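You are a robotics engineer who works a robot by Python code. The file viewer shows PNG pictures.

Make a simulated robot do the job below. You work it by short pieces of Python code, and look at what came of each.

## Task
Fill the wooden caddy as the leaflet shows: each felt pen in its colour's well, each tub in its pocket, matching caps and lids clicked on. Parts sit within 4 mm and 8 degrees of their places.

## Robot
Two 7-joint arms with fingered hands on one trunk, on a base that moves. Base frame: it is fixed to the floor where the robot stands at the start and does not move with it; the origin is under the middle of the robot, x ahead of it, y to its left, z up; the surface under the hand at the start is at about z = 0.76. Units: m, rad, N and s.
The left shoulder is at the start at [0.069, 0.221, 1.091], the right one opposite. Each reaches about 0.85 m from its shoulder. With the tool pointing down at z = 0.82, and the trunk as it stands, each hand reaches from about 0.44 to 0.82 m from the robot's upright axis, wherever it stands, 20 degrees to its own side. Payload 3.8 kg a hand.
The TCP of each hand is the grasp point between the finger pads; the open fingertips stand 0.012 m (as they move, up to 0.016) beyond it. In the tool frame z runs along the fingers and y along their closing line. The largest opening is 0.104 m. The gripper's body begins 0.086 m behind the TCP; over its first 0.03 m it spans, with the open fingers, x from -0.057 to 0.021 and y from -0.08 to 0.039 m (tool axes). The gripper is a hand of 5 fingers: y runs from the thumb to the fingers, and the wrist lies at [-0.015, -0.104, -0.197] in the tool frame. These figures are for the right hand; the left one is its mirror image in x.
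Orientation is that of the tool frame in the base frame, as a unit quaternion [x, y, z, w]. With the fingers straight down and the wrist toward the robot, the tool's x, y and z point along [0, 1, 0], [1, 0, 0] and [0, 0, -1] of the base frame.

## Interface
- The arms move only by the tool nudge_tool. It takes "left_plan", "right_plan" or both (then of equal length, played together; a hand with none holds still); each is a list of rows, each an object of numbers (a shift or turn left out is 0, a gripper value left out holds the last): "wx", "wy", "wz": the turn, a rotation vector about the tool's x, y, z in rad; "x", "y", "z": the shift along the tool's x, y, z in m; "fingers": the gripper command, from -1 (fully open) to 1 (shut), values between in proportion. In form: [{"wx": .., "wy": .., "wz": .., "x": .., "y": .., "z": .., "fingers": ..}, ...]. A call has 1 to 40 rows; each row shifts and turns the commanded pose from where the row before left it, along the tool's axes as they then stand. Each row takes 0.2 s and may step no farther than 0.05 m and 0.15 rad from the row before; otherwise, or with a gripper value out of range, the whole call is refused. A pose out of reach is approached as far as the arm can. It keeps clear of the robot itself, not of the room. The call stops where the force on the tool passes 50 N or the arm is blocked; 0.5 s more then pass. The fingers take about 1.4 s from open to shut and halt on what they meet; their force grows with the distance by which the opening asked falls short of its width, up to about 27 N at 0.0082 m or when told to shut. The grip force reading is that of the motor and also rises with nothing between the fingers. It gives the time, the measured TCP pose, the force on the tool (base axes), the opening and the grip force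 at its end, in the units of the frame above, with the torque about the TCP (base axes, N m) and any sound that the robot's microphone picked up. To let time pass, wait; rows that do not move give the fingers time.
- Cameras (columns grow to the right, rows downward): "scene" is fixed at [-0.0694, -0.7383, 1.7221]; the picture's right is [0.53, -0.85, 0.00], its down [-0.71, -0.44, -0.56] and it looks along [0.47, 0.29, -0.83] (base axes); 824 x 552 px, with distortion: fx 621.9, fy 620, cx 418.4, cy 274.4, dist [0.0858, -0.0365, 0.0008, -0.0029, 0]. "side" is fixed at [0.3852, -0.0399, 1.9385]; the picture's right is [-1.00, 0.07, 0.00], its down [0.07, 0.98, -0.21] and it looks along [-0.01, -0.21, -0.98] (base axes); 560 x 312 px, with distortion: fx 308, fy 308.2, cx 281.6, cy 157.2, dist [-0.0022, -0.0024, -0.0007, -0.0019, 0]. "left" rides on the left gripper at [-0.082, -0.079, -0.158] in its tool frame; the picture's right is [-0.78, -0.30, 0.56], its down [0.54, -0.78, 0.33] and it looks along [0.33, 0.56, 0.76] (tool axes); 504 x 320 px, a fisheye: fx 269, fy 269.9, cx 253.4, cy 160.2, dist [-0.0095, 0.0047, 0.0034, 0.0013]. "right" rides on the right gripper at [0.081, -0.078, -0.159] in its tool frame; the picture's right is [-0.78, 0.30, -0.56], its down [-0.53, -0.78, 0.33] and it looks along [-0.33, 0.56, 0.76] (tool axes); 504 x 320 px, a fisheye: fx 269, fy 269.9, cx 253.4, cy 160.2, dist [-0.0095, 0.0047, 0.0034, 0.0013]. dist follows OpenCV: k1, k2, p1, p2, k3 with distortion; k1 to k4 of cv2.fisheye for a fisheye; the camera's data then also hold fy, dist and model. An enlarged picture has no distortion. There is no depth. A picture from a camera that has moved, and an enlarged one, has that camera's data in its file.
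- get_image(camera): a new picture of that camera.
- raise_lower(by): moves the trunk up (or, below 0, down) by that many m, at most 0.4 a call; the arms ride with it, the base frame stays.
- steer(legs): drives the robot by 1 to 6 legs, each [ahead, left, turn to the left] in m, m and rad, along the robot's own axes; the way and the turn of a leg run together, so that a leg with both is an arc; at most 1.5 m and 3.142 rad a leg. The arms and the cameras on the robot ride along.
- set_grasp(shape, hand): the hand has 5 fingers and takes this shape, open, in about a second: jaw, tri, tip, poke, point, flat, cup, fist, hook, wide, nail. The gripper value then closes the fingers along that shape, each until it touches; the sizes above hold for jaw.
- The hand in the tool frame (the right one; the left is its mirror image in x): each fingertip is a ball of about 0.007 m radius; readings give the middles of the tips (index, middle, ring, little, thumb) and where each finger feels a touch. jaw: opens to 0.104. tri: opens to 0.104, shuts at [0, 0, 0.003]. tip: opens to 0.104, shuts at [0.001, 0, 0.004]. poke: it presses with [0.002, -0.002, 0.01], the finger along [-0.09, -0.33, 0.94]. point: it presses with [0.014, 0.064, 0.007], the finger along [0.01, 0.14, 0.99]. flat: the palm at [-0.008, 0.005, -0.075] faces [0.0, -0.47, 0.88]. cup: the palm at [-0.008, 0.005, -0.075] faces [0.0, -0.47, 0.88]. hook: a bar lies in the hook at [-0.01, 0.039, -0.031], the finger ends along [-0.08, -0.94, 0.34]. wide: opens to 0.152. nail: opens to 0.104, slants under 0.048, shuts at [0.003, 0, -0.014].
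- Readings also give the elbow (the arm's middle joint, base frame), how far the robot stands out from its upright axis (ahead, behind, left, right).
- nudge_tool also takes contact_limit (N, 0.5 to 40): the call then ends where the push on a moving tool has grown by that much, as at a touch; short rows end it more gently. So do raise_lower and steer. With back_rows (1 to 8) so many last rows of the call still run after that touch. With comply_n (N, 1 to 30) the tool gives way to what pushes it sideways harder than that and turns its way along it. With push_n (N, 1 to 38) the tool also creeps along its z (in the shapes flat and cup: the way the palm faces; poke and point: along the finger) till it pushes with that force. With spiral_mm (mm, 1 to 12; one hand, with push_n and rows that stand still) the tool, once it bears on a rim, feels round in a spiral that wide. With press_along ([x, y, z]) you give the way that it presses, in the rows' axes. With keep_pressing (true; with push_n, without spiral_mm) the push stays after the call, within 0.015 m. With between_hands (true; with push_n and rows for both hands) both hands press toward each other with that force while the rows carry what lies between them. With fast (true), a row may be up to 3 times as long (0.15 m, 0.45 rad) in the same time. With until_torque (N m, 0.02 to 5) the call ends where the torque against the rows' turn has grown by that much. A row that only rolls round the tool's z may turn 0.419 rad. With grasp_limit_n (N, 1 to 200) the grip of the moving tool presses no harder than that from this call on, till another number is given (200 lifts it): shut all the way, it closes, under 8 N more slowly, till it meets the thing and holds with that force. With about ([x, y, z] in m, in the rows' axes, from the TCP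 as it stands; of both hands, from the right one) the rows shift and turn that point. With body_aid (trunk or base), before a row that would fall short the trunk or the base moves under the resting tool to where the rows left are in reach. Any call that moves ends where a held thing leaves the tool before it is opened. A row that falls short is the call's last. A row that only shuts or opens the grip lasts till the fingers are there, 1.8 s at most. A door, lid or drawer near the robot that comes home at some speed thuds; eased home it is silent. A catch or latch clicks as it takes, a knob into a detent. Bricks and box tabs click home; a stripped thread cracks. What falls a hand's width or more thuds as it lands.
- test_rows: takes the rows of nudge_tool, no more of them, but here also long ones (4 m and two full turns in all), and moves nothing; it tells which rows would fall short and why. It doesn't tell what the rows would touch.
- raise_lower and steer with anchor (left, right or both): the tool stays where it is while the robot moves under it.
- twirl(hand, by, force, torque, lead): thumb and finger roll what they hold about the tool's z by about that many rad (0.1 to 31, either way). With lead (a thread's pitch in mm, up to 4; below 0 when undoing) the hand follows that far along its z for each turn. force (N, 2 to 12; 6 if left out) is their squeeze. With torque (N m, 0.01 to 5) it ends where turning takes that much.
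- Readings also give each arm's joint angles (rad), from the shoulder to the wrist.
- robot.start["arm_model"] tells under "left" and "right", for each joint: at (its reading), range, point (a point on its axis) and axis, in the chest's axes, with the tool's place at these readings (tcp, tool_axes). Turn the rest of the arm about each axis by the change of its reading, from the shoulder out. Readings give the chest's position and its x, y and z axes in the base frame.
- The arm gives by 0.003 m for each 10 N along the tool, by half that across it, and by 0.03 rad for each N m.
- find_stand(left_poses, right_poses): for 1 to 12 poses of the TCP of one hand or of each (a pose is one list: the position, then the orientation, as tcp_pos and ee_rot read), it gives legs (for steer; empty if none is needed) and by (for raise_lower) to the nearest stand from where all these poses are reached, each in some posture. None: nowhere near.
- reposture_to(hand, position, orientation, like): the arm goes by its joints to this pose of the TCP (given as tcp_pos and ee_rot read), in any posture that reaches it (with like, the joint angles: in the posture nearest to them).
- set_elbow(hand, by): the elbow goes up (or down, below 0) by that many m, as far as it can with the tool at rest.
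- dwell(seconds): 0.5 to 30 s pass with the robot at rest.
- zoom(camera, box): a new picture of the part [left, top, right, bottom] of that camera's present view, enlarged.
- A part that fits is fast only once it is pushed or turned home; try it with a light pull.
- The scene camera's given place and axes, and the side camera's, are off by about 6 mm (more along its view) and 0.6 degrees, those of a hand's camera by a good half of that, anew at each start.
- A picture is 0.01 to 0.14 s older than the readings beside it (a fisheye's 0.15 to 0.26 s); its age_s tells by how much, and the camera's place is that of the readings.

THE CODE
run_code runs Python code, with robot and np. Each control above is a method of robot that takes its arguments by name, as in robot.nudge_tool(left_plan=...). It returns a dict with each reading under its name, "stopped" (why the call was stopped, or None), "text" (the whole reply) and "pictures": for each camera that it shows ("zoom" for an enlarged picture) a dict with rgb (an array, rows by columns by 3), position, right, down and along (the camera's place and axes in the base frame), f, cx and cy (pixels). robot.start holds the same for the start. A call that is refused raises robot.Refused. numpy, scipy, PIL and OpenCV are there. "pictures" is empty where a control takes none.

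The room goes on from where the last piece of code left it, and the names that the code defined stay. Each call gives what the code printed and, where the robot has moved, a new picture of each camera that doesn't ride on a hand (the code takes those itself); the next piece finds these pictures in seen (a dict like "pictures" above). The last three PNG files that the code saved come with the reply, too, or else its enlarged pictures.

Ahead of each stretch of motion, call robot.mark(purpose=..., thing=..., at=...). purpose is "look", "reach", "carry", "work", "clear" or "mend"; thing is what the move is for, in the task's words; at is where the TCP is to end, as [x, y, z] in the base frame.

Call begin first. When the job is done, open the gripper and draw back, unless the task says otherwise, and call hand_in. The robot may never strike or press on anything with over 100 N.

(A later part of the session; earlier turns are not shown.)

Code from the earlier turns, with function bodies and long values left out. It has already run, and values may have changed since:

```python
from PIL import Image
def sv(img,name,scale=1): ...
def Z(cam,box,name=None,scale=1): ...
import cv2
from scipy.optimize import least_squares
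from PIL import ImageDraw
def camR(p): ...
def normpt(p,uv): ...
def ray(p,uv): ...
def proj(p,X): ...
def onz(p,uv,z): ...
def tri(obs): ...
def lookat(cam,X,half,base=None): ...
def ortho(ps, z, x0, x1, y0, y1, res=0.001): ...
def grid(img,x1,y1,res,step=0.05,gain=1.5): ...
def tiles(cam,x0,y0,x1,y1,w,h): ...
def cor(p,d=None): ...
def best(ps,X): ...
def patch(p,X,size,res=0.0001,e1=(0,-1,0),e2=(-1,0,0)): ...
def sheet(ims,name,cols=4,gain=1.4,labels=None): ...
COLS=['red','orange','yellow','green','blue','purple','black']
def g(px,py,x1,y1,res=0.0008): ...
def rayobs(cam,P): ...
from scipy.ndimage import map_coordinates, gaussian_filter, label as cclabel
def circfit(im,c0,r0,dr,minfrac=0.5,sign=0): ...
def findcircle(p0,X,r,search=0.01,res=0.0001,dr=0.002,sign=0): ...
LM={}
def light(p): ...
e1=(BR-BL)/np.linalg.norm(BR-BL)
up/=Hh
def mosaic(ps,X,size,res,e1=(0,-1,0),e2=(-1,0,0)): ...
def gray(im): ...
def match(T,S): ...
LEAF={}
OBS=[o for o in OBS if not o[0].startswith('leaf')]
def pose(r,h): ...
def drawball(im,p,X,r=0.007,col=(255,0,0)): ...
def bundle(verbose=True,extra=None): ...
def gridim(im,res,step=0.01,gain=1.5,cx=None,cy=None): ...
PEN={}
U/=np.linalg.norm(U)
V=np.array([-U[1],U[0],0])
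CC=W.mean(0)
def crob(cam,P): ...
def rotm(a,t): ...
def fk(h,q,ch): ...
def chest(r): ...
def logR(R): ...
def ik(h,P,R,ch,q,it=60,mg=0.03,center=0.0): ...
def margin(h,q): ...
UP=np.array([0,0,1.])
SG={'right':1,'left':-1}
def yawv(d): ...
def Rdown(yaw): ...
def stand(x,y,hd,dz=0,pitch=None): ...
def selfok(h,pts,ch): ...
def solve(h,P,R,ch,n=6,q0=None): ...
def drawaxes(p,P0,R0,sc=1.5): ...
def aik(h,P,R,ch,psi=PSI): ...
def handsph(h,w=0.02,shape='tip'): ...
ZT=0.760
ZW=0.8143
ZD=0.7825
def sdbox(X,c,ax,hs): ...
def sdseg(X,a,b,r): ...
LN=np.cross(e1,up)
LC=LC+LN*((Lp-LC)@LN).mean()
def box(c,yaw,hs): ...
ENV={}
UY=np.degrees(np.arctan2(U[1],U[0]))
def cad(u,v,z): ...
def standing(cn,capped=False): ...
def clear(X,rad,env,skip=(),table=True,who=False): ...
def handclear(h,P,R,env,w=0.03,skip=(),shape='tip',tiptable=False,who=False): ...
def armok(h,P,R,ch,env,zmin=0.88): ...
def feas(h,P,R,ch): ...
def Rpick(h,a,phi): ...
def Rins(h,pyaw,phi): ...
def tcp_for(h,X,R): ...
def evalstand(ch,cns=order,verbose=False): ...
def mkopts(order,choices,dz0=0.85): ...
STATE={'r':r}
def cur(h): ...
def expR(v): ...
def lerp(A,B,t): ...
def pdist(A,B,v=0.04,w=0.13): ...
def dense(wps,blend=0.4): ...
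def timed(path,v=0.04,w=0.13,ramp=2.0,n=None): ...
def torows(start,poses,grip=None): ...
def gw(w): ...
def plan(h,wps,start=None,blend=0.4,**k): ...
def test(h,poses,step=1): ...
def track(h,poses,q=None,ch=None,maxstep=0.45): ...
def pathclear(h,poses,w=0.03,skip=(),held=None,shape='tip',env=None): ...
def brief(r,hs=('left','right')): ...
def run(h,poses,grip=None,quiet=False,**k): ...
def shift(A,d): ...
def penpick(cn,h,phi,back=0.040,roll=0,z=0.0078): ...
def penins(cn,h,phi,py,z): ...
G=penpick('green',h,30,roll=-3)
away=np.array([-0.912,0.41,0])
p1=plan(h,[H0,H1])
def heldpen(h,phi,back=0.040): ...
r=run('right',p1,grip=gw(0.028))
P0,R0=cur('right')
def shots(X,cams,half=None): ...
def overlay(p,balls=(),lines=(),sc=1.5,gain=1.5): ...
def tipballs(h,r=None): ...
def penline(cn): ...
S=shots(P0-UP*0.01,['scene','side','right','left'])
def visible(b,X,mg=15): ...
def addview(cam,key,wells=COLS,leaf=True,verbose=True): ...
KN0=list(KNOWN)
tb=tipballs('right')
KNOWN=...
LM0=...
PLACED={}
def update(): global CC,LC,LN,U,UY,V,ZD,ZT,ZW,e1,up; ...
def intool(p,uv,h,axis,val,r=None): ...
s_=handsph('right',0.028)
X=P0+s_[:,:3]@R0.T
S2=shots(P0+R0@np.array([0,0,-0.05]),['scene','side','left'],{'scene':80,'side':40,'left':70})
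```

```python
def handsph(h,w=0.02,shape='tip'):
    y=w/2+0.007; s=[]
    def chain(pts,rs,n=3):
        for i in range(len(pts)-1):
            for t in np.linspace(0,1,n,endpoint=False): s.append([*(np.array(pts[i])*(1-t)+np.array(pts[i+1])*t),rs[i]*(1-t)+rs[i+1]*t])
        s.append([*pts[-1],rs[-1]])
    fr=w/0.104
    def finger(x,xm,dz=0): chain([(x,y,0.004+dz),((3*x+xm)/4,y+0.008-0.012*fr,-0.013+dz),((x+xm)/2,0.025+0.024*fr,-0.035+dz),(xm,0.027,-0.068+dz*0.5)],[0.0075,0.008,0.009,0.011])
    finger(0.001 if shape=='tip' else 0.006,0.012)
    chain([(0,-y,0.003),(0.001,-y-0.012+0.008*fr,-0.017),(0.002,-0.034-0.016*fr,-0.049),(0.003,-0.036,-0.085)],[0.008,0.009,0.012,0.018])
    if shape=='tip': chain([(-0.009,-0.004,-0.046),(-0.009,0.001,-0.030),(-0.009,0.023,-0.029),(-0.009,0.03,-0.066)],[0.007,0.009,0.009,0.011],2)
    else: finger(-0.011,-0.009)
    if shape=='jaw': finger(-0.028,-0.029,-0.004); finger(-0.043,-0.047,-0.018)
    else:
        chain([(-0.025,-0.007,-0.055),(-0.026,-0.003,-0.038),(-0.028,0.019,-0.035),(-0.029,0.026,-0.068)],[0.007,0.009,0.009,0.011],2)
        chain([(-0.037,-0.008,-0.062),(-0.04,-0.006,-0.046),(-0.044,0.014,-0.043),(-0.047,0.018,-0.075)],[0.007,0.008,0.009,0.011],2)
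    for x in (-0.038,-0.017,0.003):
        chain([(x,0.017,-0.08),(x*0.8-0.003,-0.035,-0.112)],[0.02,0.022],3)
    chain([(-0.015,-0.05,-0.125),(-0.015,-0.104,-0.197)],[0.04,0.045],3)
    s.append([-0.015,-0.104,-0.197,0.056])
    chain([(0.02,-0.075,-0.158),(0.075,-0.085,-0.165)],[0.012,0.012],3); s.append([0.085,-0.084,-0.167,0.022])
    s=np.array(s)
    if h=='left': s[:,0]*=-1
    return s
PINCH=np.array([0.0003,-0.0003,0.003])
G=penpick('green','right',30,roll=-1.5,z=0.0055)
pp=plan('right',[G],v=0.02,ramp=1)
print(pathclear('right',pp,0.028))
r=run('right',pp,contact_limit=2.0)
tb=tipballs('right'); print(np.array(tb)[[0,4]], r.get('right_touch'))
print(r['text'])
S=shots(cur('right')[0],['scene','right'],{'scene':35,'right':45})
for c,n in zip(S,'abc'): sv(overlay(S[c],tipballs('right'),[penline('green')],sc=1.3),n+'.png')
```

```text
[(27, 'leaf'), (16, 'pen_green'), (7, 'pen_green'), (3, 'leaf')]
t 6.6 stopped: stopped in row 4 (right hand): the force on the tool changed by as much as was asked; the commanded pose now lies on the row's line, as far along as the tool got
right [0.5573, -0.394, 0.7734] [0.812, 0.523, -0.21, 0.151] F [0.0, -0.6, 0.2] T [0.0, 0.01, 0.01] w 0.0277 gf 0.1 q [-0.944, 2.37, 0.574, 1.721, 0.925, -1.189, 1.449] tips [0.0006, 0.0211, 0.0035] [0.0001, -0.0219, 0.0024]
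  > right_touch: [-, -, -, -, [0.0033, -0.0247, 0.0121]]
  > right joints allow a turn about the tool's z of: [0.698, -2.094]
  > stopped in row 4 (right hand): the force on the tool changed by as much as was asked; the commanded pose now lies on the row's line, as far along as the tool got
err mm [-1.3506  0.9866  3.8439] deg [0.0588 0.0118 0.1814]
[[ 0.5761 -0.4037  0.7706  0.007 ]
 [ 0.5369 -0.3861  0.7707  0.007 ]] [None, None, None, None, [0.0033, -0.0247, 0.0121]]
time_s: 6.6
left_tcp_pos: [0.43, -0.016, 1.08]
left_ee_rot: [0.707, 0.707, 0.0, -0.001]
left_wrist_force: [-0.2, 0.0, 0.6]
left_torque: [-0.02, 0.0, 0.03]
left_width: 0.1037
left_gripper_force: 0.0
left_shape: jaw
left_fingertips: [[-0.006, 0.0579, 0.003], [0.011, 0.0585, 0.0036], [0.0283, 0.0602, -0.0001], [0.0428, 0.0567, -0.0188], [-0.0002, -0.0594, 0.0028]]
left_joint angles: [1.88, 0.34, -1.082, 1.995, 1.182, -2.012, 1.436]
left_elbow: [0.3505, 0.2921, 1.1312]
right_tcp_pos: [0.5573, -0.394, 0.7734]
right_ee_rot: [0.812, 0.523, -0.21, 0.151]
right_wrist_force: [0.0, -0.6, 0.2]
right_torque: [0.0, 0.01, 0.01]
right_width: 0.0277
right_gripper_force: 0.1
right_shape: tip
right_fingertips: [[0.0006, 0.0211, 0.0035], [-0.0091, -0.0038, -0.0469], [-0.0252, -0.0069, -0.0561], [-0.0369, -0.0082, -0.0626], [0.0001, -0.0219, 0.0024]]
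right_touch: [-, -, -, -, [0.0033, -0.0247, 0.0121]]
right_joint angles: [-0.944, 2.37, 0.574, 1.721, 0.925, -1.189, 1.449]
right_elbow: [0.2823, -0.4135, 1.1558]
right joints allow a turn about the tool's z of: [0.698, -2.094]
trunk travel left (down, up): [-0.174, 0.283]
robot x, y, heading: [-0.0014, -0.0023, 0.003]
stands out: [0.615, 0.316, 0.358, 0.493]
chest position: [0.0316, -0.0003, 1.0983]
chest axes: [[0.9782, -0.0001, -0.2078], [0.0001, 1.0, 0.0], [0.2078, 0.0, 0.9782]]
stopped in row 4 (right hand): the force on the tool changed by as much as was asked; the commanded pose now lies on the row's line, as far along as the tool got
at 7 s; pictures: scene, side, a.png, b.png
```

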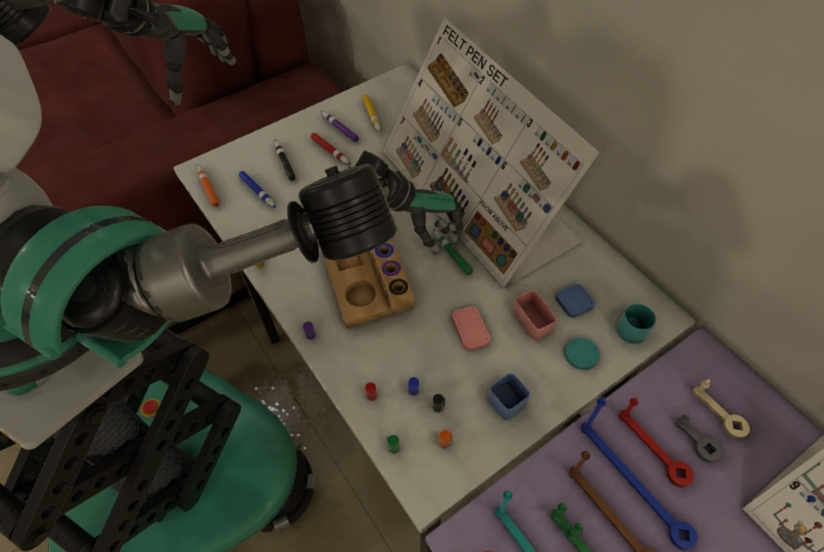

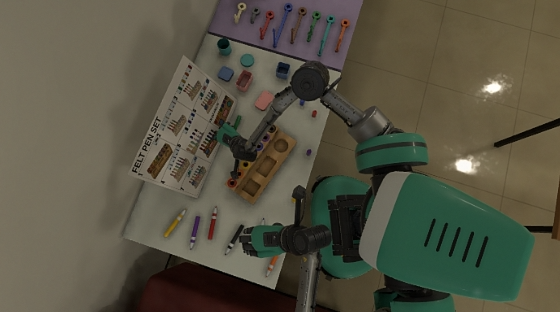

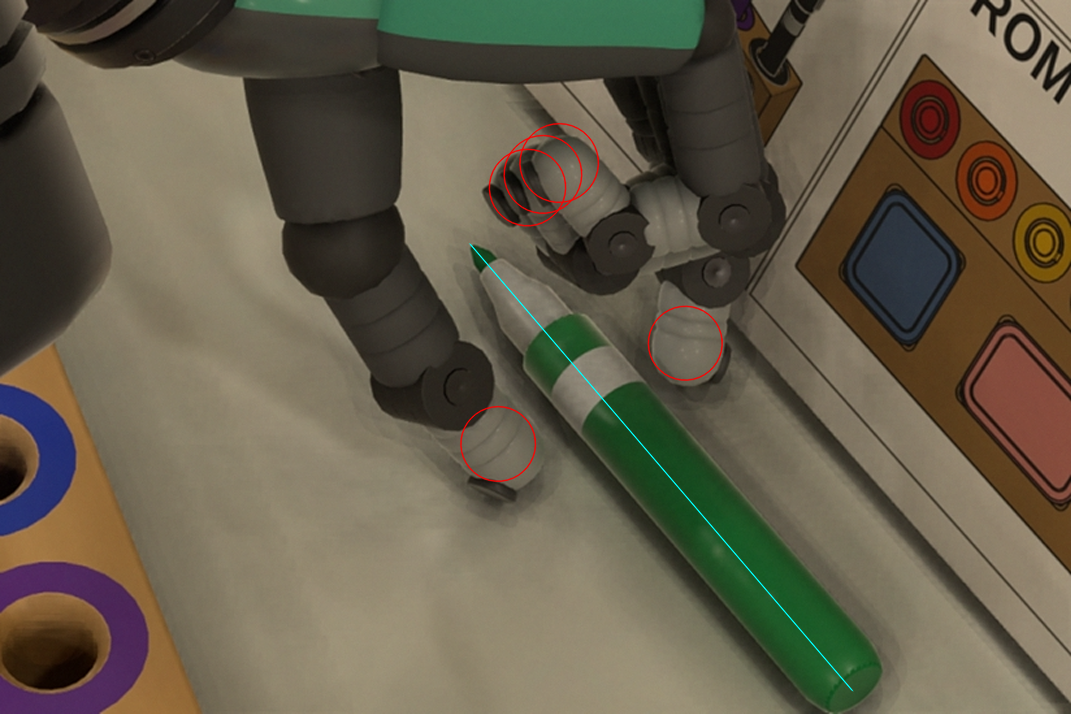

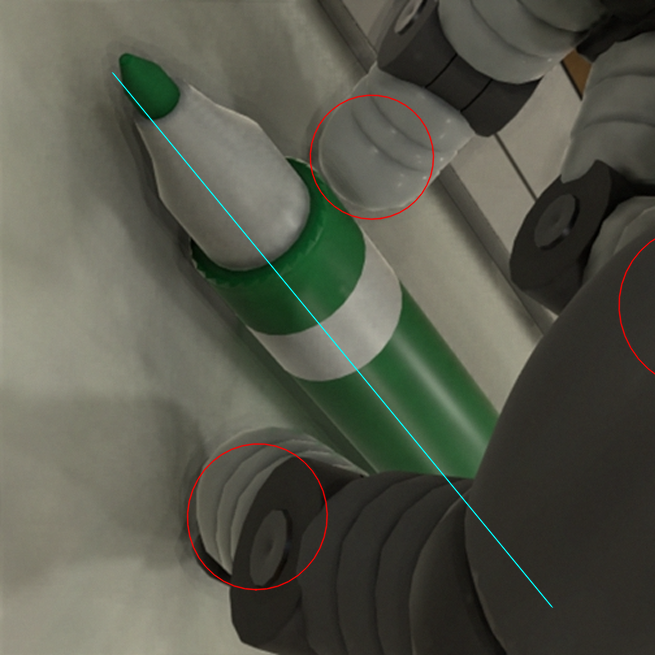

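```python
r=robot.nudge_tool(right_plan=[dict(y=0.0015,z=-0.0002,fingers=gw(0.021)),dict(fingers=1.0)],grasp_limit_n=14); STATE['r']=r; brief(r,('right',))
S=shots(cur('right')[0],['scene','right'],{'scene':35,'right':45})
for c,n in zip(S,'abc'): sv(overlay(S[c],tipballs('right'),[penline('green')],sc=1.3),n+'.png')
```

```text
t 7.8 stopped: None
right [0.5604, -0.3948, 0.7729] [0.812, 0.523, -0.21, 0.151] F [0.0, 0.1, 1.0] T [-0.01, -0.02, 0.01] w 0.0181 gf 13.9 q [-0.948, 2.374, 0.574, 1.71, 0.927, -1.183, 1.445] tips [0.0009, 0.0126, 0.0038] [0.0008, -0.013, 0.0019]
  > right_touch: [[0.0012, 0.0086, 0.0037], -, -, -, [-0.0001, -0.0087, 0.0021]]
  > right joints allow a turn about the tool's z of: [0.698, -2.094]
at 8 s; pictures: scene, side, a.png, b.png
```

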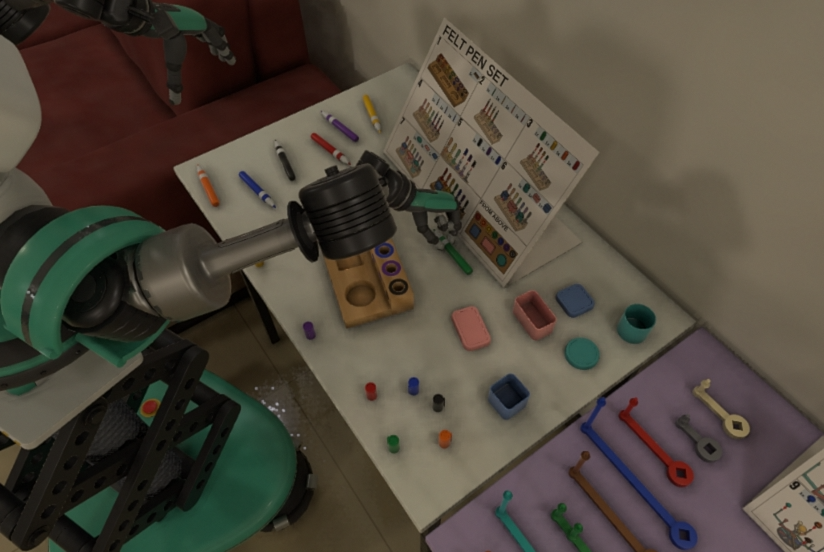

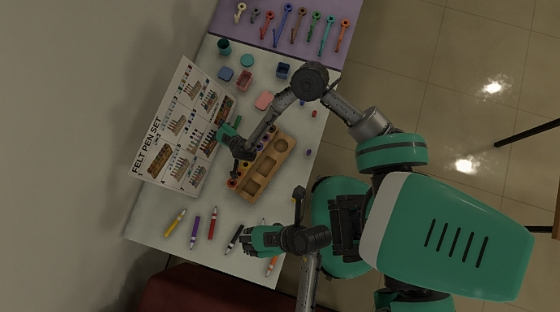

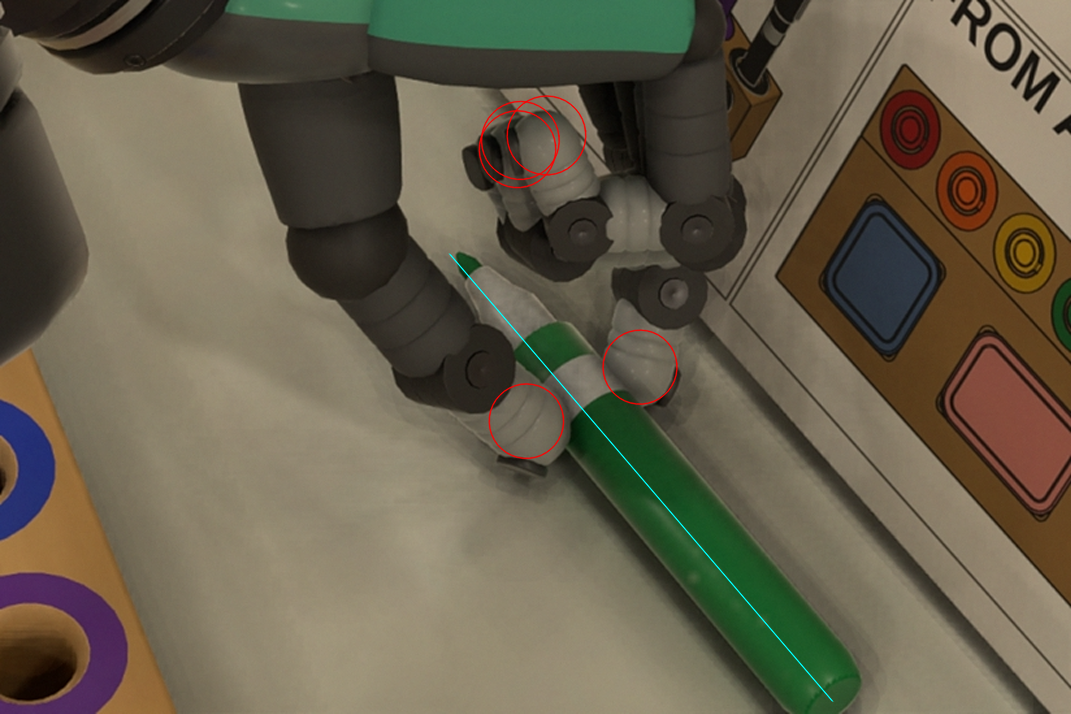

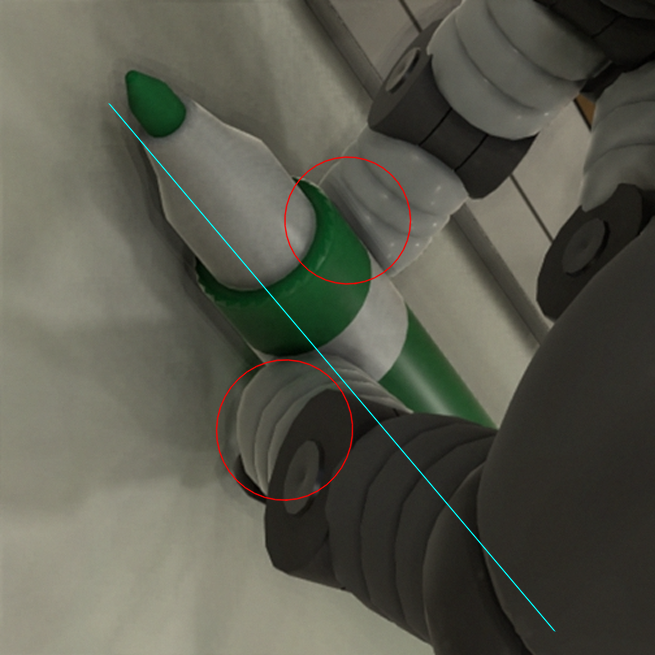

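```python
h='right'
def inhand(h,X,a): P,R=cur(h); return R.T@(X-P),R.T@a
HB,HA=inhand(h,PEN['green']['nib']-PEN['green']['a']*0.1207,PEN['green']['a']); print(HB,HA)  # butt and axis in the tool frame
def align(R0,at,aw):
    v=R0@at; ax=np.cross(v,aw); s=np.linalg.norm(ax); return R0 if s<1e-9 else rotm(ax/s,np.arctan2(s,v@aw))@R0
def penpose(cn,R0,zb,HB,HA):
    R_=align(R0,HA,UP); X=LM['well_'+cn].copy(); X[2]=ZW+zb; return X-R_@HB,R_
def heldp(HB,HA): return np.array([[*(HB+HA*t),0.0075] for t in np.linspace(0.007,0.12,12)])
I=penpose('green',Rins(h,80,30),0.008,HB,HA)
G=cur(h)
p2=plan(h,[shift(G,UP*0.10+away*0.02),shift(I,UP*0.035),I],blend=[0.4,0.35])
print(len(p2),test(h,p2+[shift(I,-UP*0.055)])); print(pathclear(h,p2,0.016,skip=('pen_green',),held=heldp(HB,HA)))
robot.mark(purpose='carry',thing='green felt pen',at=list(map(float,I[0]-UP*0.053)))
r=run(h,p2)
P0,R0=cur(h)
S=shots(P0+R0@(HB+HA*0.055),['scene','side','left','right'],{'scene':55,'side':26,'left':50,'right':100})
ims=[overlay(S[c],tipballs('right'),[[P0+R0@HB,P0+R0@(HB+HA*0.1245)],[LM['well_green'],LM['well_green']+UP*0.005]],sc=1.4) for c in S]
sheet(ims,'a.png',2,gain=1)
```

```text
[-0.0697 -0.0021  0.0449] [ 0.8665  0.0031 -0.4992]
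17 every row is in reach
[(10, 'held:table'), (34, 'leaf'), (61, 'leaf'), (76, 'bar'), (76, 'bar'), (76, 'bar'), (71, 'held:bar'), (62, 'held:bar'), (53, 'held:bar'), (45, 'held:bar'), (38, 'held:bar'), (33, 'held:bar'), (32, 'held:bar'), (35, 'held:bar'), (40, 'held:bar'), (17, 'held:bar'), (8, 'held:bar')]
t 11.6 stopped: None
right [0.4811, -0.2981, 0.9056] [0.663, 0.556, 0.385, -0.32] F [1.2, 0.8, -0.5] T [0.01, -0.01, -0.01] w 0.0158 gf 13.7 q [-0.307, 1.005, 0.529, 2.042, 1.843, -0.771, 0.429] tips [0.0009, 0.0126, 0.0038] [0.0008, -0.013, 0.0019]
  > right_touch: [[0.0021, 0.0088, 0.004], -, -, -, [0.001, -0.0081, 0.0042]]
  > right joints allow a turn about the tool's z of: [3.142, -2.967]
err mm [-1.6432 -0.3903 -1.5291] deg [ 0.0438 -0.0461 -0.1586]
at 12 s; pictures: scene, side
```

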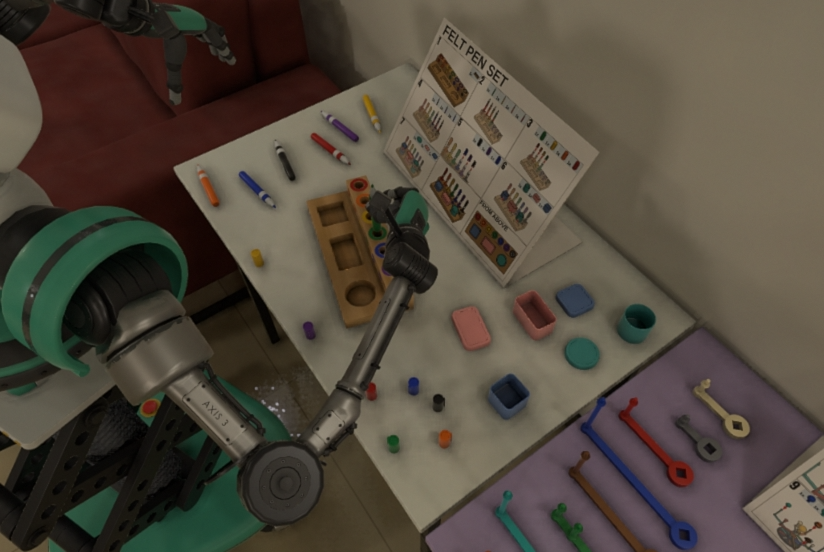

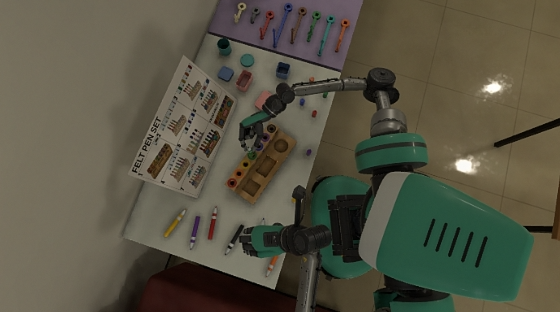

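View /workdir/runs/start0/a.png

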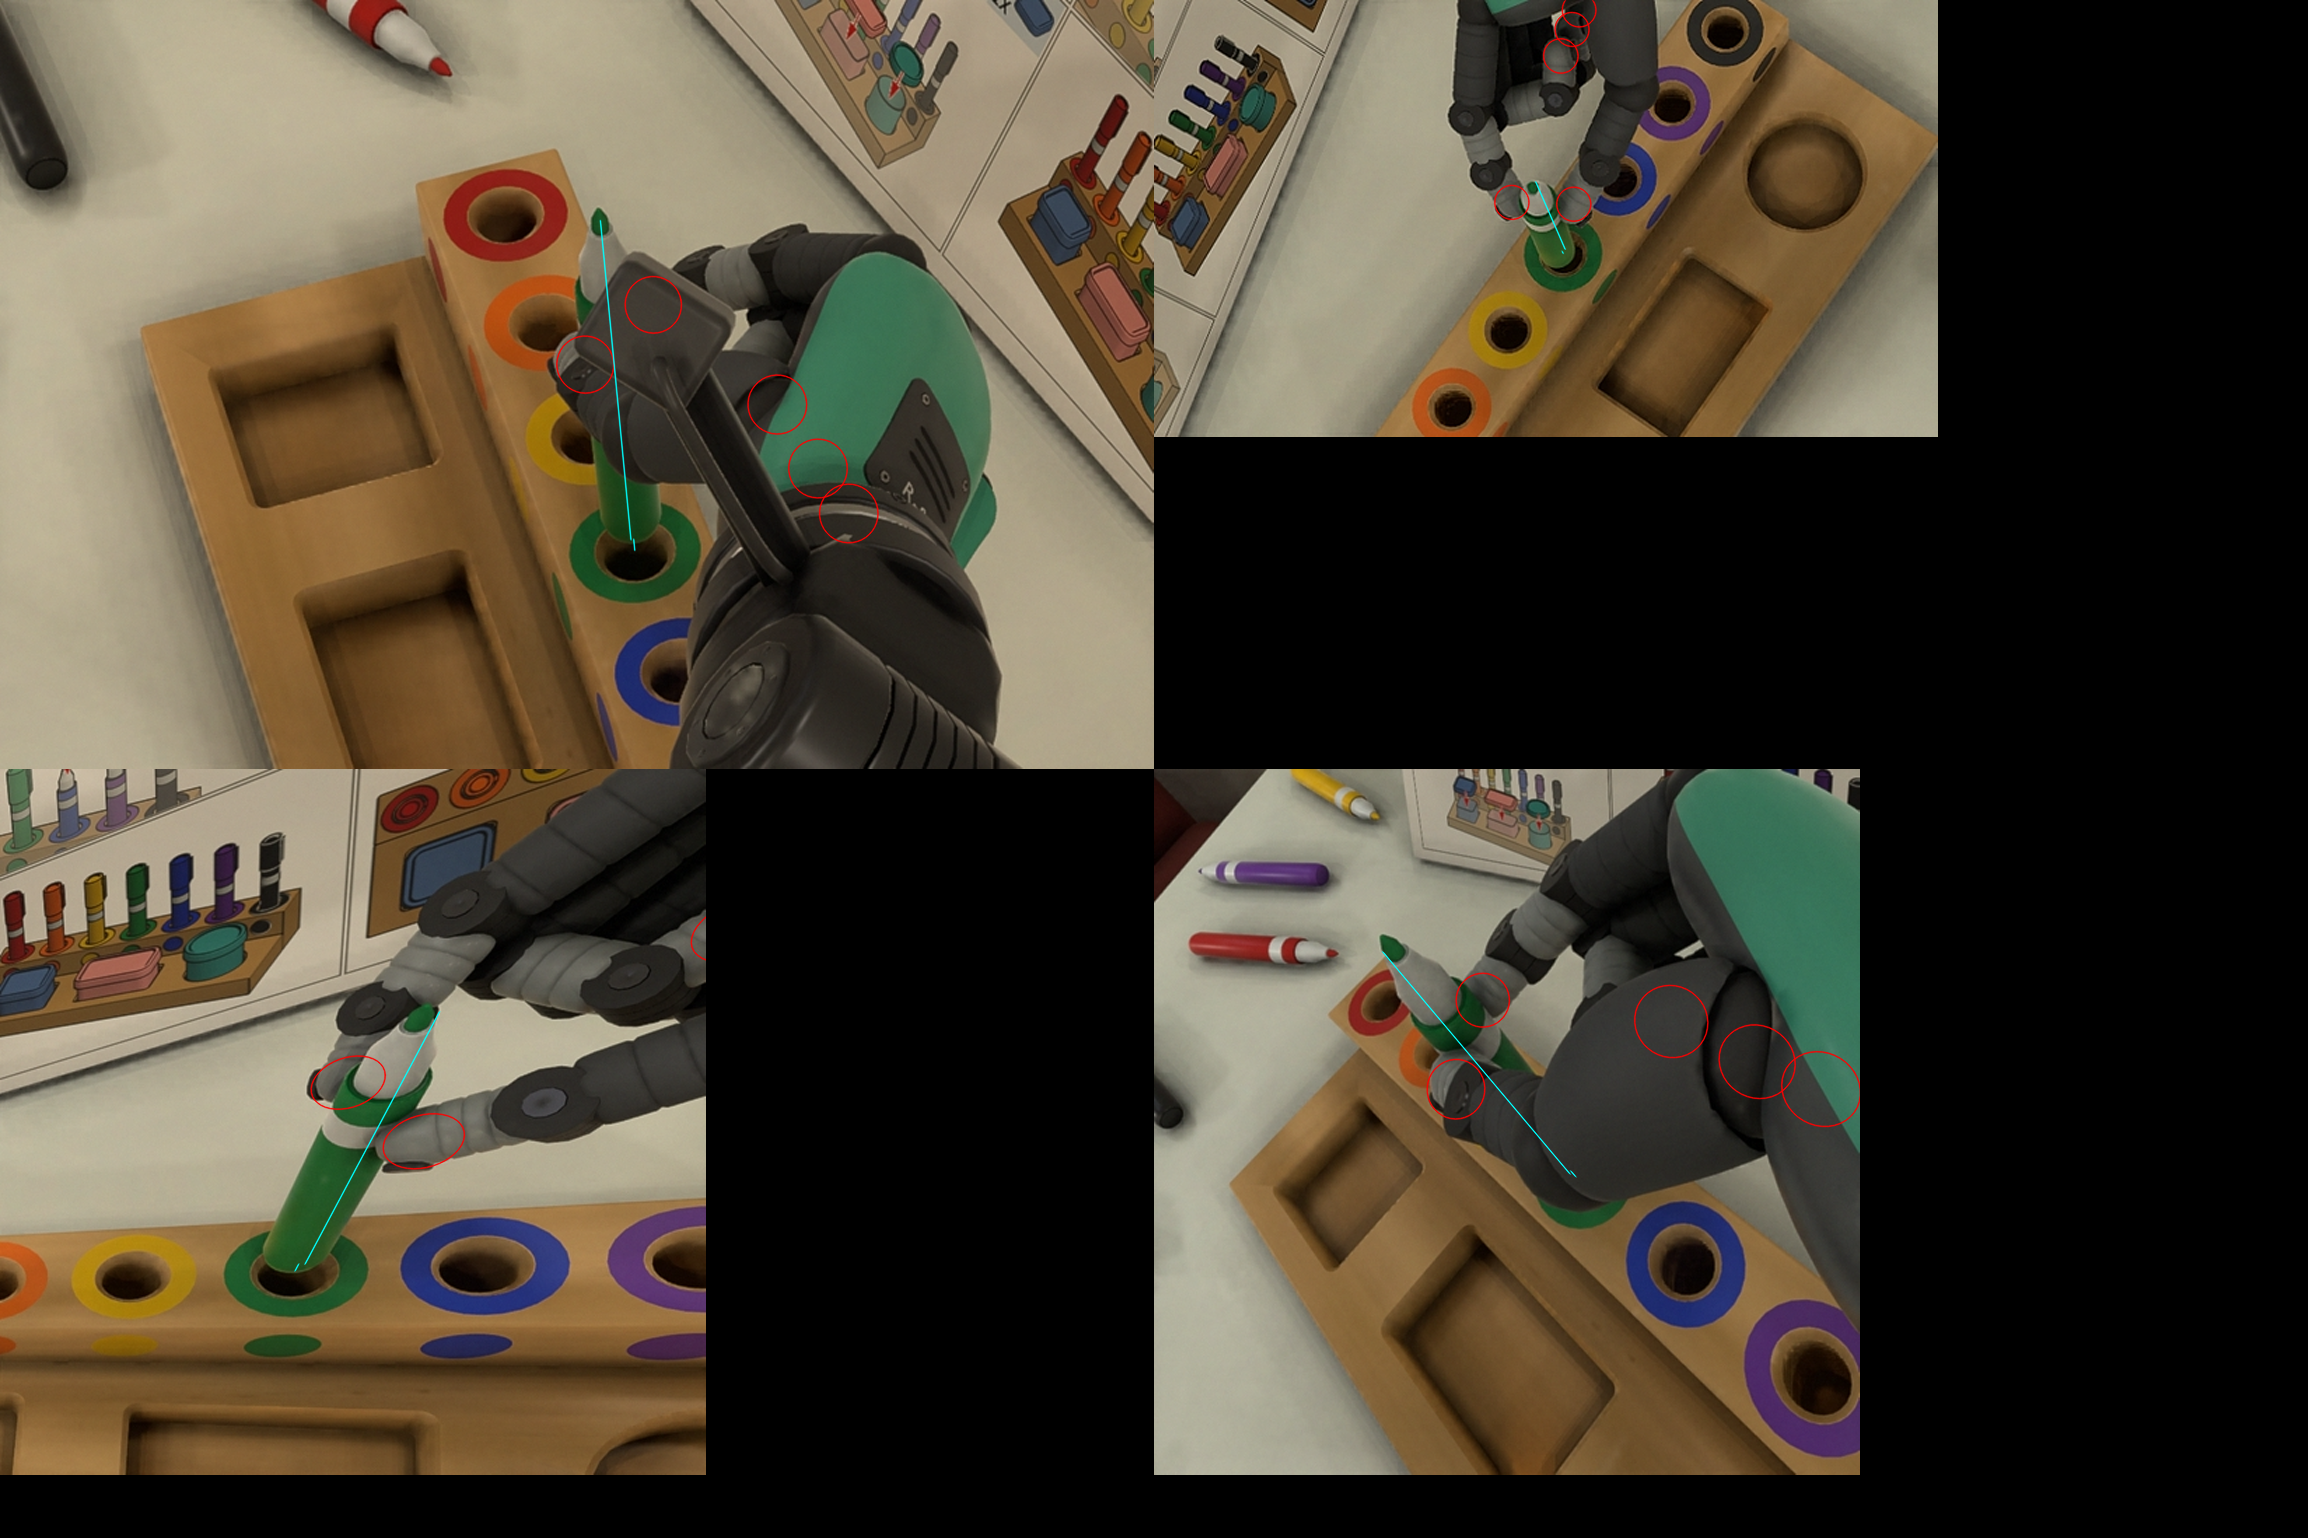

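```python
def sheet(ims,name,cols=4,gain=1.0,labels=None,maxw=1500):
    h_=max(i.shape[0] for i in ims);w_=max(i.shape[1] for i in ims); rows=(len(ims)+cols-1)//cols
    S_=np.zeros((rows*h_,cols*w_,3),np.uint8)
    for k,i in enumerate(ims): S_[k//cols*h_:k//cols*h_+i.shape[0],k%cols*w_:k%cols*w_+i.shape[1]]=np.clip(i*float(gain),0,255)
    im=Image.fromarray(S_)
    if labels:
        d=ImageDraw.Draw(im)
        for k,l in enumerate(labels): d.text((k%cols*w_+3,k//cols*h_+3),str(l),fill=(255,255,0))
    f=min(1,maxw/max(im.size))
    if f<1: im=im.resize((int(im.width*f),int(im.height*f)),Image.LANCZOS)
    im.save(name)
def occluders(r=None):
    r=r or STATE['r']; out=[]
    for hh in ('left','right'):
        P,R=pose(r,hh); s=handsph(hh,r[hh+'_width'],r[hh+'_shape'] if r[hh+'_shape'] in('tip','tri','jaw') else 'tip'); X=P+s[:,:3]@R.T; out.append(np.c_[X,s[:,3]])
        W_=P+R@np.array([-0.015*SG[hh],-0.104,-0.197]); E_=np.array(r[hh+'_elbow'])
        out.append(np.array([[*(W_*(1-t)+E_*t),0.03] for t in np.linspace(0,1,15)])); out.append([[*E_,0.07]])
    return np.concatenate(out)
def occluded(o,X,occ):
    d=X-o; L=np.linalg.norm(d,axis=1); d=d/L[:,None]; c=occ[:,:3]-o; t=d@c.T; dist2=(c**2).sum(1)[None]-t**2
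    near=np.linalg.norm(c,axis=1)>occ[:,3]+0.02
    return ((dist2<(occ[:,3]**2)[None])&(t<L[:,None]+0.002)&(t>0)&near[None]).any(1)
def perp(a):
    u=np.cross(a,[0.37,0.53,0.76]); u/=np.linalg.norm(u); return u,np.cross(a,u)
def revedges(B,a,o,sil,circ):
    "sil: (t,r,tag); circ: (t,r,dirsign,tag,mode)"
    Xs=[];Ns=[];Ts=[]
    for t,rr,tag in sil:
        c=B+a*t; v=o-c; v-=a*(v@a); L=np.linalg.norm(v); v/=L; n=np.cross(a,v); k=min(0.99,rr/L)
        for s_ in (1,-1): nn=v*k+s_*n*np.sqrt(1-k*k); Xs.append(c+nn*rr);Ns.append(nn);Ts.append(tag)
    for t,rr,sg,tag,mode in circ:
        c=B+a*t; v=o-c; v-=a*(v@a); v/=np.linalg.norm(v); n=np.cross(a,v)
        angs={'near':np.linspace(-1.1,1.1,9),'far':np.pi+np.linspace(-1.1,1.1,9),'all':np.linspace(0,2*np.pi,24,endpoint=False)}[mode]
        for th in angs:
            nn=v*np.cos(th)+n*np.sin(th); X=c+nn*rr; tan=np.cross(a,nn); m=np.cross(tan,X-o); m/=np.linalg.norm(m)
            ref=a*sg if mode!='all' and sg!=0 else nn
            Xs.append(X);Ns.append(m*np.sign(m@ref));Ts.append(tag)
    return np.array(Xs),np.array(Ns),Ts
def feat(c):
    c=np.asarray(c,float)+6; s=c.sum(-1,keepdims=True); return np.concatenate([c/s*3,0.45*np.log(s)],-1)
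def fitmodel(pics,edges,x0,prior,cols,ranges=(0.004,0.002,0.001),occ=None,draw=None,wts=None,sc=1.0):
    "edges(x,o)-> X,N,tags ; cols: cam->tag->rgb or None"
    x=np.array(x0,float); occ=occluders() if occ is None else occ; qs={c:cor(p) for c,p in pics.items()}
    fs={c:gaussian_filter(p['rgb'].astype(float),(0.8,0.8,0)) for c,p in pics.items()}
    for rg in ranges:
        M={}
        for c,q in qs.items():
            X,N,T=edges(x,q['position']); ok=~occluded(q['position'],X,occ)
            ss=np.arange(-rg-0.0008,rg+0.0008+1e-9,0.0001); Pp=X[:,None]+N[:,None]*ss[None,:,None]; uv=proj(q,Pp.reshape(-1,3)).reshape(len(X),-1,2)
            H,W=q['rgb'].shape[:2]; ok&=(uv[...,0].min(1)>0)&(uv[...,0].max(1)<W-1)&(uv[...,1].min(1)>0)&(uv[...,1].max(1)<H-1)
            pr=np.stack([map_coordinates(fs[c][...,k],[uv[...,1],uv[...,0]],order=1,mode='nearest') for k in range(3)],-1); F=feat(pr)
            gr=np.linalg.norm(pr[:,12:-4]-pr[:,4:-12],axis=-1)/(pr[:,12:-4].sum(-1)+pr[:,4:-12].sum(-1)+60)*6
            inn=F[:,:-16]; out=F[:,16:]; w=np.ones(gr.shape)
            for i,tg in enumerate(T):
                col=cols.get(c,{}).get(tg) if cols else None
                if col is not None:
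                    f0=feat(col); di=np.linalg.norm(inn[i]-f0,axis=-1); do=np.linalg.norm(out[i]-f0,axis=-1); w[i]=np.exp(-(di/0.45)**2)*np.clip((do-di)/0.15+0.3,0.05,1)
            scv=gr*w*np.exp(-0.5*(ss[8:-8]/(1.2*rg))**2); k=scv.argmax(1); idx=np.arange(len(X)); ok&=(scv[idx,k]>0.06)&(k>0)&(k<scv.shape[1]-1)
            M[c]=(ok,ray(q,uv[idx,k+8]),uv[idx,k+8])
        def f(x):
            rr=[]
            for c,q in qs.items():
                ok,d,_=M[c]; X,N,T=edges(x,q['position']); v=X-q['position']; e=v-d*(v*d).sum(1)[:,None]; rr.append(((e*N).sum(1)/0.0003*(wts or {}).get(c,1))[ok])
            return np.concatenate(rr)
        def f2(x): e=f(x); return np.r_[np.sign(e)*np.sqrt(2*np.log1p(e*e/2)),(x-np.array(x0))/np.array(prior)]
        s=least_squares(f2,x,x_scale=np.array(prior),max_nfev=15); x=s.x
    e=f(x); sd=np.sqrt(np.diag(np.linalg.inv(s.jac.T@s.jac)))
    info='n %s inl %.2f sd %s'%({c:int(M[c][0].sum()) for c in M},(np.abs(e)<1.7).mean() if len(e) else 0,np.round(sd*1000,2))
    if draw:
        ims=[]
        for c,q in qs.items():
            X,N,T=edges(x,q['position']); uv=proj(q,X); k=1.3*sc; im=cv2.resize(np.clip(q['rgb']*1.5,0,255).astype(np.uint8),None,fx=k,fy=k,interpolation=cv2.INTER_CUBIC)
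            for u_,o_,m_ in zip(uv,M[c][0],M[c][2]):
                cv2.circle(im,tuple((((u_+0.5)*k-0.5)*16).astype(int).tolist()),20,(0,255,255) if o_ else (255,0,255),-1,cv2.LINE_AA,4)
            cc=((uv.min(0)+uv.max(0))/2*k).astype(int); hh=int(max(120,(uv.max(0)-uv.min(0)).max()*k*0.5+40)); crop=im[max(0,cc[1]-hh):cc[1]+hh,max(0,cc[0]-hh):cc[0]+hh]
            if crop.size: f_=500/max(crop.shape[:2]); ims.append(cv2.resize(crop,None,fx=f_,fy=f_,interpolation=cv2.INTER_CUBIC))
        sheet(ims,draw,min(len(ims),3) if len(ims)!=4 else 2)
    return x,info
def samplecol(p,X,occ):
    q=cor(p); X=np.array(X); ok=~occluded(q['position'],X,occ); uv=np.round(proj(q,X)).astype(int); H,W=p['rgb'].shape[:2]; ok&=(uv[:,0]>=0)&(uv[:,0]<W)&(uv[:,1]>=0)&(uv[:,1]<H)
    return np.median(p['rgb'][uv[ok,1],uv[ok,0]],0) if ok.sum()>=2 else None
def fitpen(pics,B0,a0,tmin=0.0,draw='a.png',prior=(0.003,0.003,0.003,0.05,0.05),ranges=(0.004,0.002,0.001),extra_occ=None,capped=False):
    u,v=perp(a0)
    def un(x): a=a0+u*x[3]+v*x[4]; a/=np.linalg.norm(a); return B0+a0*0.08+x[:3]-a*0.08,a
    sil=[(t,0.0075,'c') for t in list(np.arange(max(0.007,tmin),0.075,0.003))+[0.089,0.092,0.095]]
    circ=[(0.0767,0.0075,1,'c','near'),(0.0867,0.0075,-1,'c','near')]
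    if not capped:
        sil+=[(t,0.006,None) for t in (0.100,0.103,0.106)]+[(0.110,0.0048,None),(0.114,0.0035,None),(0.119,0.0022,'c'),(0.121,0.0015,'c')]
        circ+=[(0.117,0.0025,-1,'c','near')]
    def edges(x,o): return revedges(*un(x),o,sil,circ)
    occ=occluders()
    if extra_occ is not None: occ=np.r_[occ,extra_occ]
    cols={c:{'c':samplecol(p,[B0+a0*t for t in list(np.arange(max(0.01,tmin),0.072,0.003))+[0.091,0.093]],occ)} for c,p in pics.items()}
    x,info=fitmodel(pics,edges,np.zeros(5),prior,cols,ranges,occ,draw); B,a=un(x); print('pen fit',info,'butt',B,'axis',a); return B,a
B,a=fitpen(S,P0+R0@HB,R0@HA)
print('butt-well',(B-LM['well_green'])*1000,'tilt',np.degrees(np.arccos(a[2])),inhand('right',B,a))
addview('right','r2',wells=['blue','purple','black'],leaf=True); addview('scene','s',wells=['red','orange','yellow','green'],leaf=False)
```

```text
pen fit n {'scene': 2, 'side': 71, 'left': 86, 'right': 25} inl 0.72 sd [0.06 0.07 0.13 2.58 1.59] butt [ 0.4817 -0.2889  0.8245] axis [ 0.0063 -0.0349  0.9994]
butt-well [0.0604 4.457  8.2033] tilt 2.031572962666653 (array([-0.0658, -0.0013,  0.0483]), array([ 0.8498,  0.0162, -0.5269]))
right blue [ 0.9 -2.2]; leaf8 [2.8 0.2]; leaf9 [3.  0.1]; leaf10 [2.  0.5]; leaf11 [2. 1.]; leaf12 [0.8 0.9]; leaf13 [0.5 1.4]; leaf14 [ 2.9 -0.6]; leaf15 [ 2.7 -0.2]; leaf18 [1.  0.3]; leaf19 [0.9 0. ]; leaf20 [0.1 0.1]; leaf21 [ 3.2 -0.4]; leaf23 [2.4 0.6]
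scene red [-0.1 -0.3]; green [-0.  -0.1]
at 12 s; pictures: a.png
```

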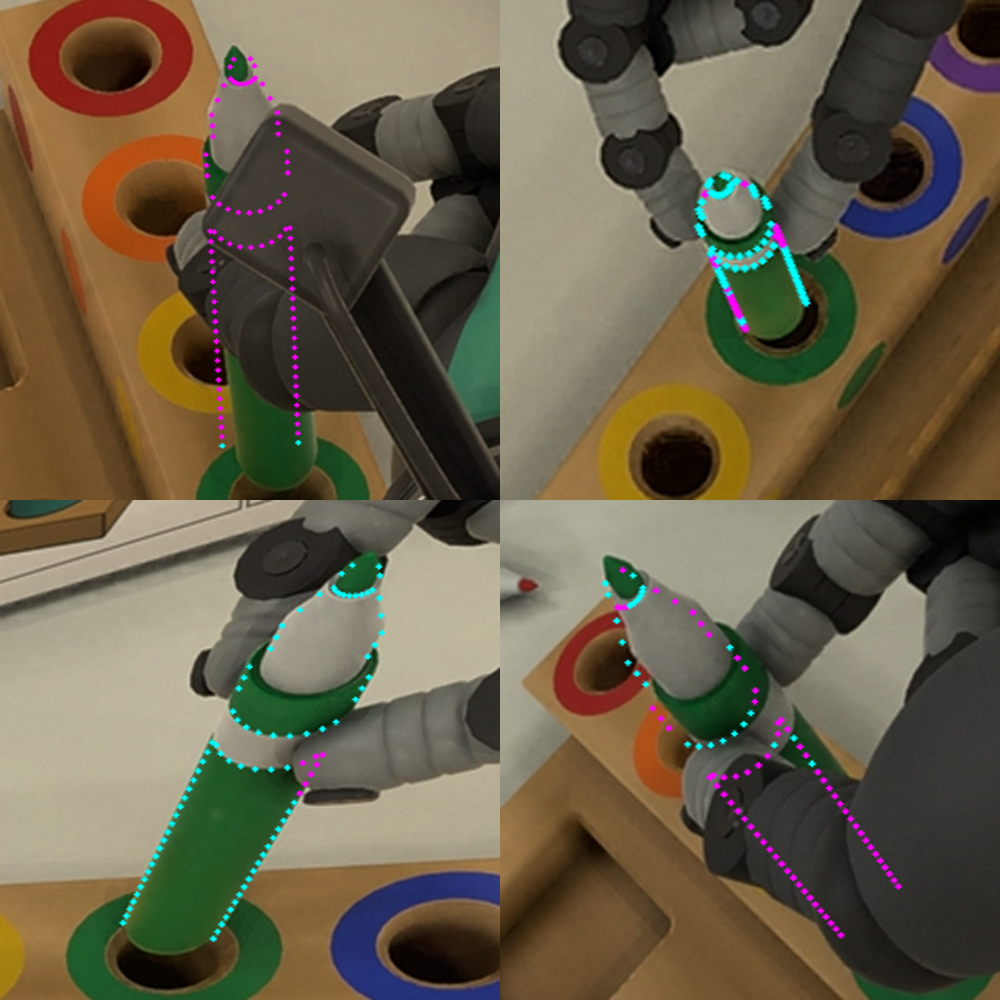

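```python
s=bundle(); print(update(),ZT)
_occ0=occluders
def occluders(r=None):
    o=_occ0(r).copy(); o[:,3]*=np.where(o[:,3]>0.015,0.68,0.9); return o
B,a=fitpen({c:S[c] for c in ('scene','side','left')},P0+R0@HB,R0@HA)
print('butt-well',(B-LM['well_green'])*1000,'tilt',np.degrees(np.arccos(a[2])),inhand('right',B,a))
B2,a2=fitpen({c:S[c] for c in ('scene','side','left','right')},B,a,draw='b.png')
```

```text
rms 0.20415998563334042
scene [-4.0728  1.6139 -5.6031  4.9763 -4.5249 -1.5502] [1.5033 1.1816 1.3757 1.0107 1.2698 1.4178]
side [-2.6367  1.3825 -1.9592  1.7431 -1.6501  6.3288] [1.7477 1.5452 1.3577 1.2874 1.4678 1.5159]
left [-6.4402  2.2334 -1.3333  5.1918  4.6177 -5.8379] [0.8151 0.8435 0.9202 1.8792 1.7272 1.8318]
right [-2.5761 -2.435  -5.0481 -1.9821 -0.6894  6.132 ] [0.5259 0.6001 0.5557 1.2714 1.2671 1.5639]
left0 [-0.0358  0.0276 -0.007   0.3585  0.4123 -0.3693]
r1 [ 0.5943 -0.9412 -0.3754  2.1397  0.3598 -0.6392]
r2 [-0.4271  0.1785 -0.3529 -0.8788  0.3681 -0.1136]
right0 [-0.1537  0.4013  0.8475 -0.8748 -0.7611  1.2194]
cap_black [ 0.2707 -0.5532  0.7929] [0.6819 0.6491 0.6857]
cap_blue [ 0.2743 -0.5043  0.7928] [0.6596 0.6261 0.6861]
cap_orange [ 0.2259 -0.5927  0.7929] [0.7252 0.7162 0.6879]
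cap_purple [ 0.2666 -0.2952  0.7928] [0.6621 0.6456 0.6852]
cap_red [ 0.2299 -0.4504  0.7928] [0.6793 0.6795 0.7155]
cap_yellow [ 0.3383 -0.1183  0.7928] [0.7514 0.6921 0.6787]
nib_black [0.6042 0.0588 0.7669] [1.017  0.8268 0.881 ]
nib_blue [ 0.458  -0.0578  0.7667] [0.8413 0.712  0.8605]
nib_green [ 0.5755 -0.3591  0.7667] [0.7596 0.5672 0.8732]
nib_orange [0.4612 0.1468 0.7669] [1.1084 0.9991 0.9207]
nib_purple [0.7306 0.0306 0.7666] [1.0899 0.8157 0.875 ]
nib_red [ 0.634  -0.1148  0.7667] [0.9013 0.6468 0.8836]
nib_yellow [ 0.7477 -0.1144  0.7665] [0.9864 0.6738 0.8532]
well_black [ 0.4037 -0.3909  0.8143] [0.5758 0.4595 0.558 ]
well_blue [ 0.4565 -0.3255  0.8142] [0.5817 0.4384 0.5427]
well_green [ 0.4829 -0.2927  0.8142] [0.5942 0.4323 0.5356]
well_orange [ 0.5357 -0.2273  0.8142] [0.6377 0.4452 0.5528]
well_purple [ 0.4301 -0.3582  0.8143] [0.5785 0.444  0.5549]
well_red [ 0.5621 -0.1947  0.8141] [0.6644 0.4591 0.5507]
well_yellow [ 0.5093 -0.26    0.8142] [0.6128 0.4326 0.5439]
(array([-0.7895,  0.3553,  0.5005]), np.float64(0.00010150081505215392)) 0.7592244013612175
pen fit n {'scene': 24, 'side': 75, 'left': 87} inl 0.80 sd [0.05 0.07 0.13 2.34 1.55] butt [ 0.4828 -0.2884  0.8235] axis [ 0.0014 -0.0271  0.9996]
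butt-well [-0.0434  4.3635  9.2944] tilt 1.5555363696701785 (array([-0.0662, -0.0003,  0.0495]), array([ 0.8534,  0.0099, -0.5211]))
pen fit n {'scene': 30, 'side': 69, 'left': 86, 'right': 22} inl 0.73 sd [0.04 0.05 0.13 1.51 1.28] butt [ 0.4846 -0.291   0.8227] axis [-0.0137 -0.0024  0.9999]
at 12 s; pictures: a.png, b.png
```

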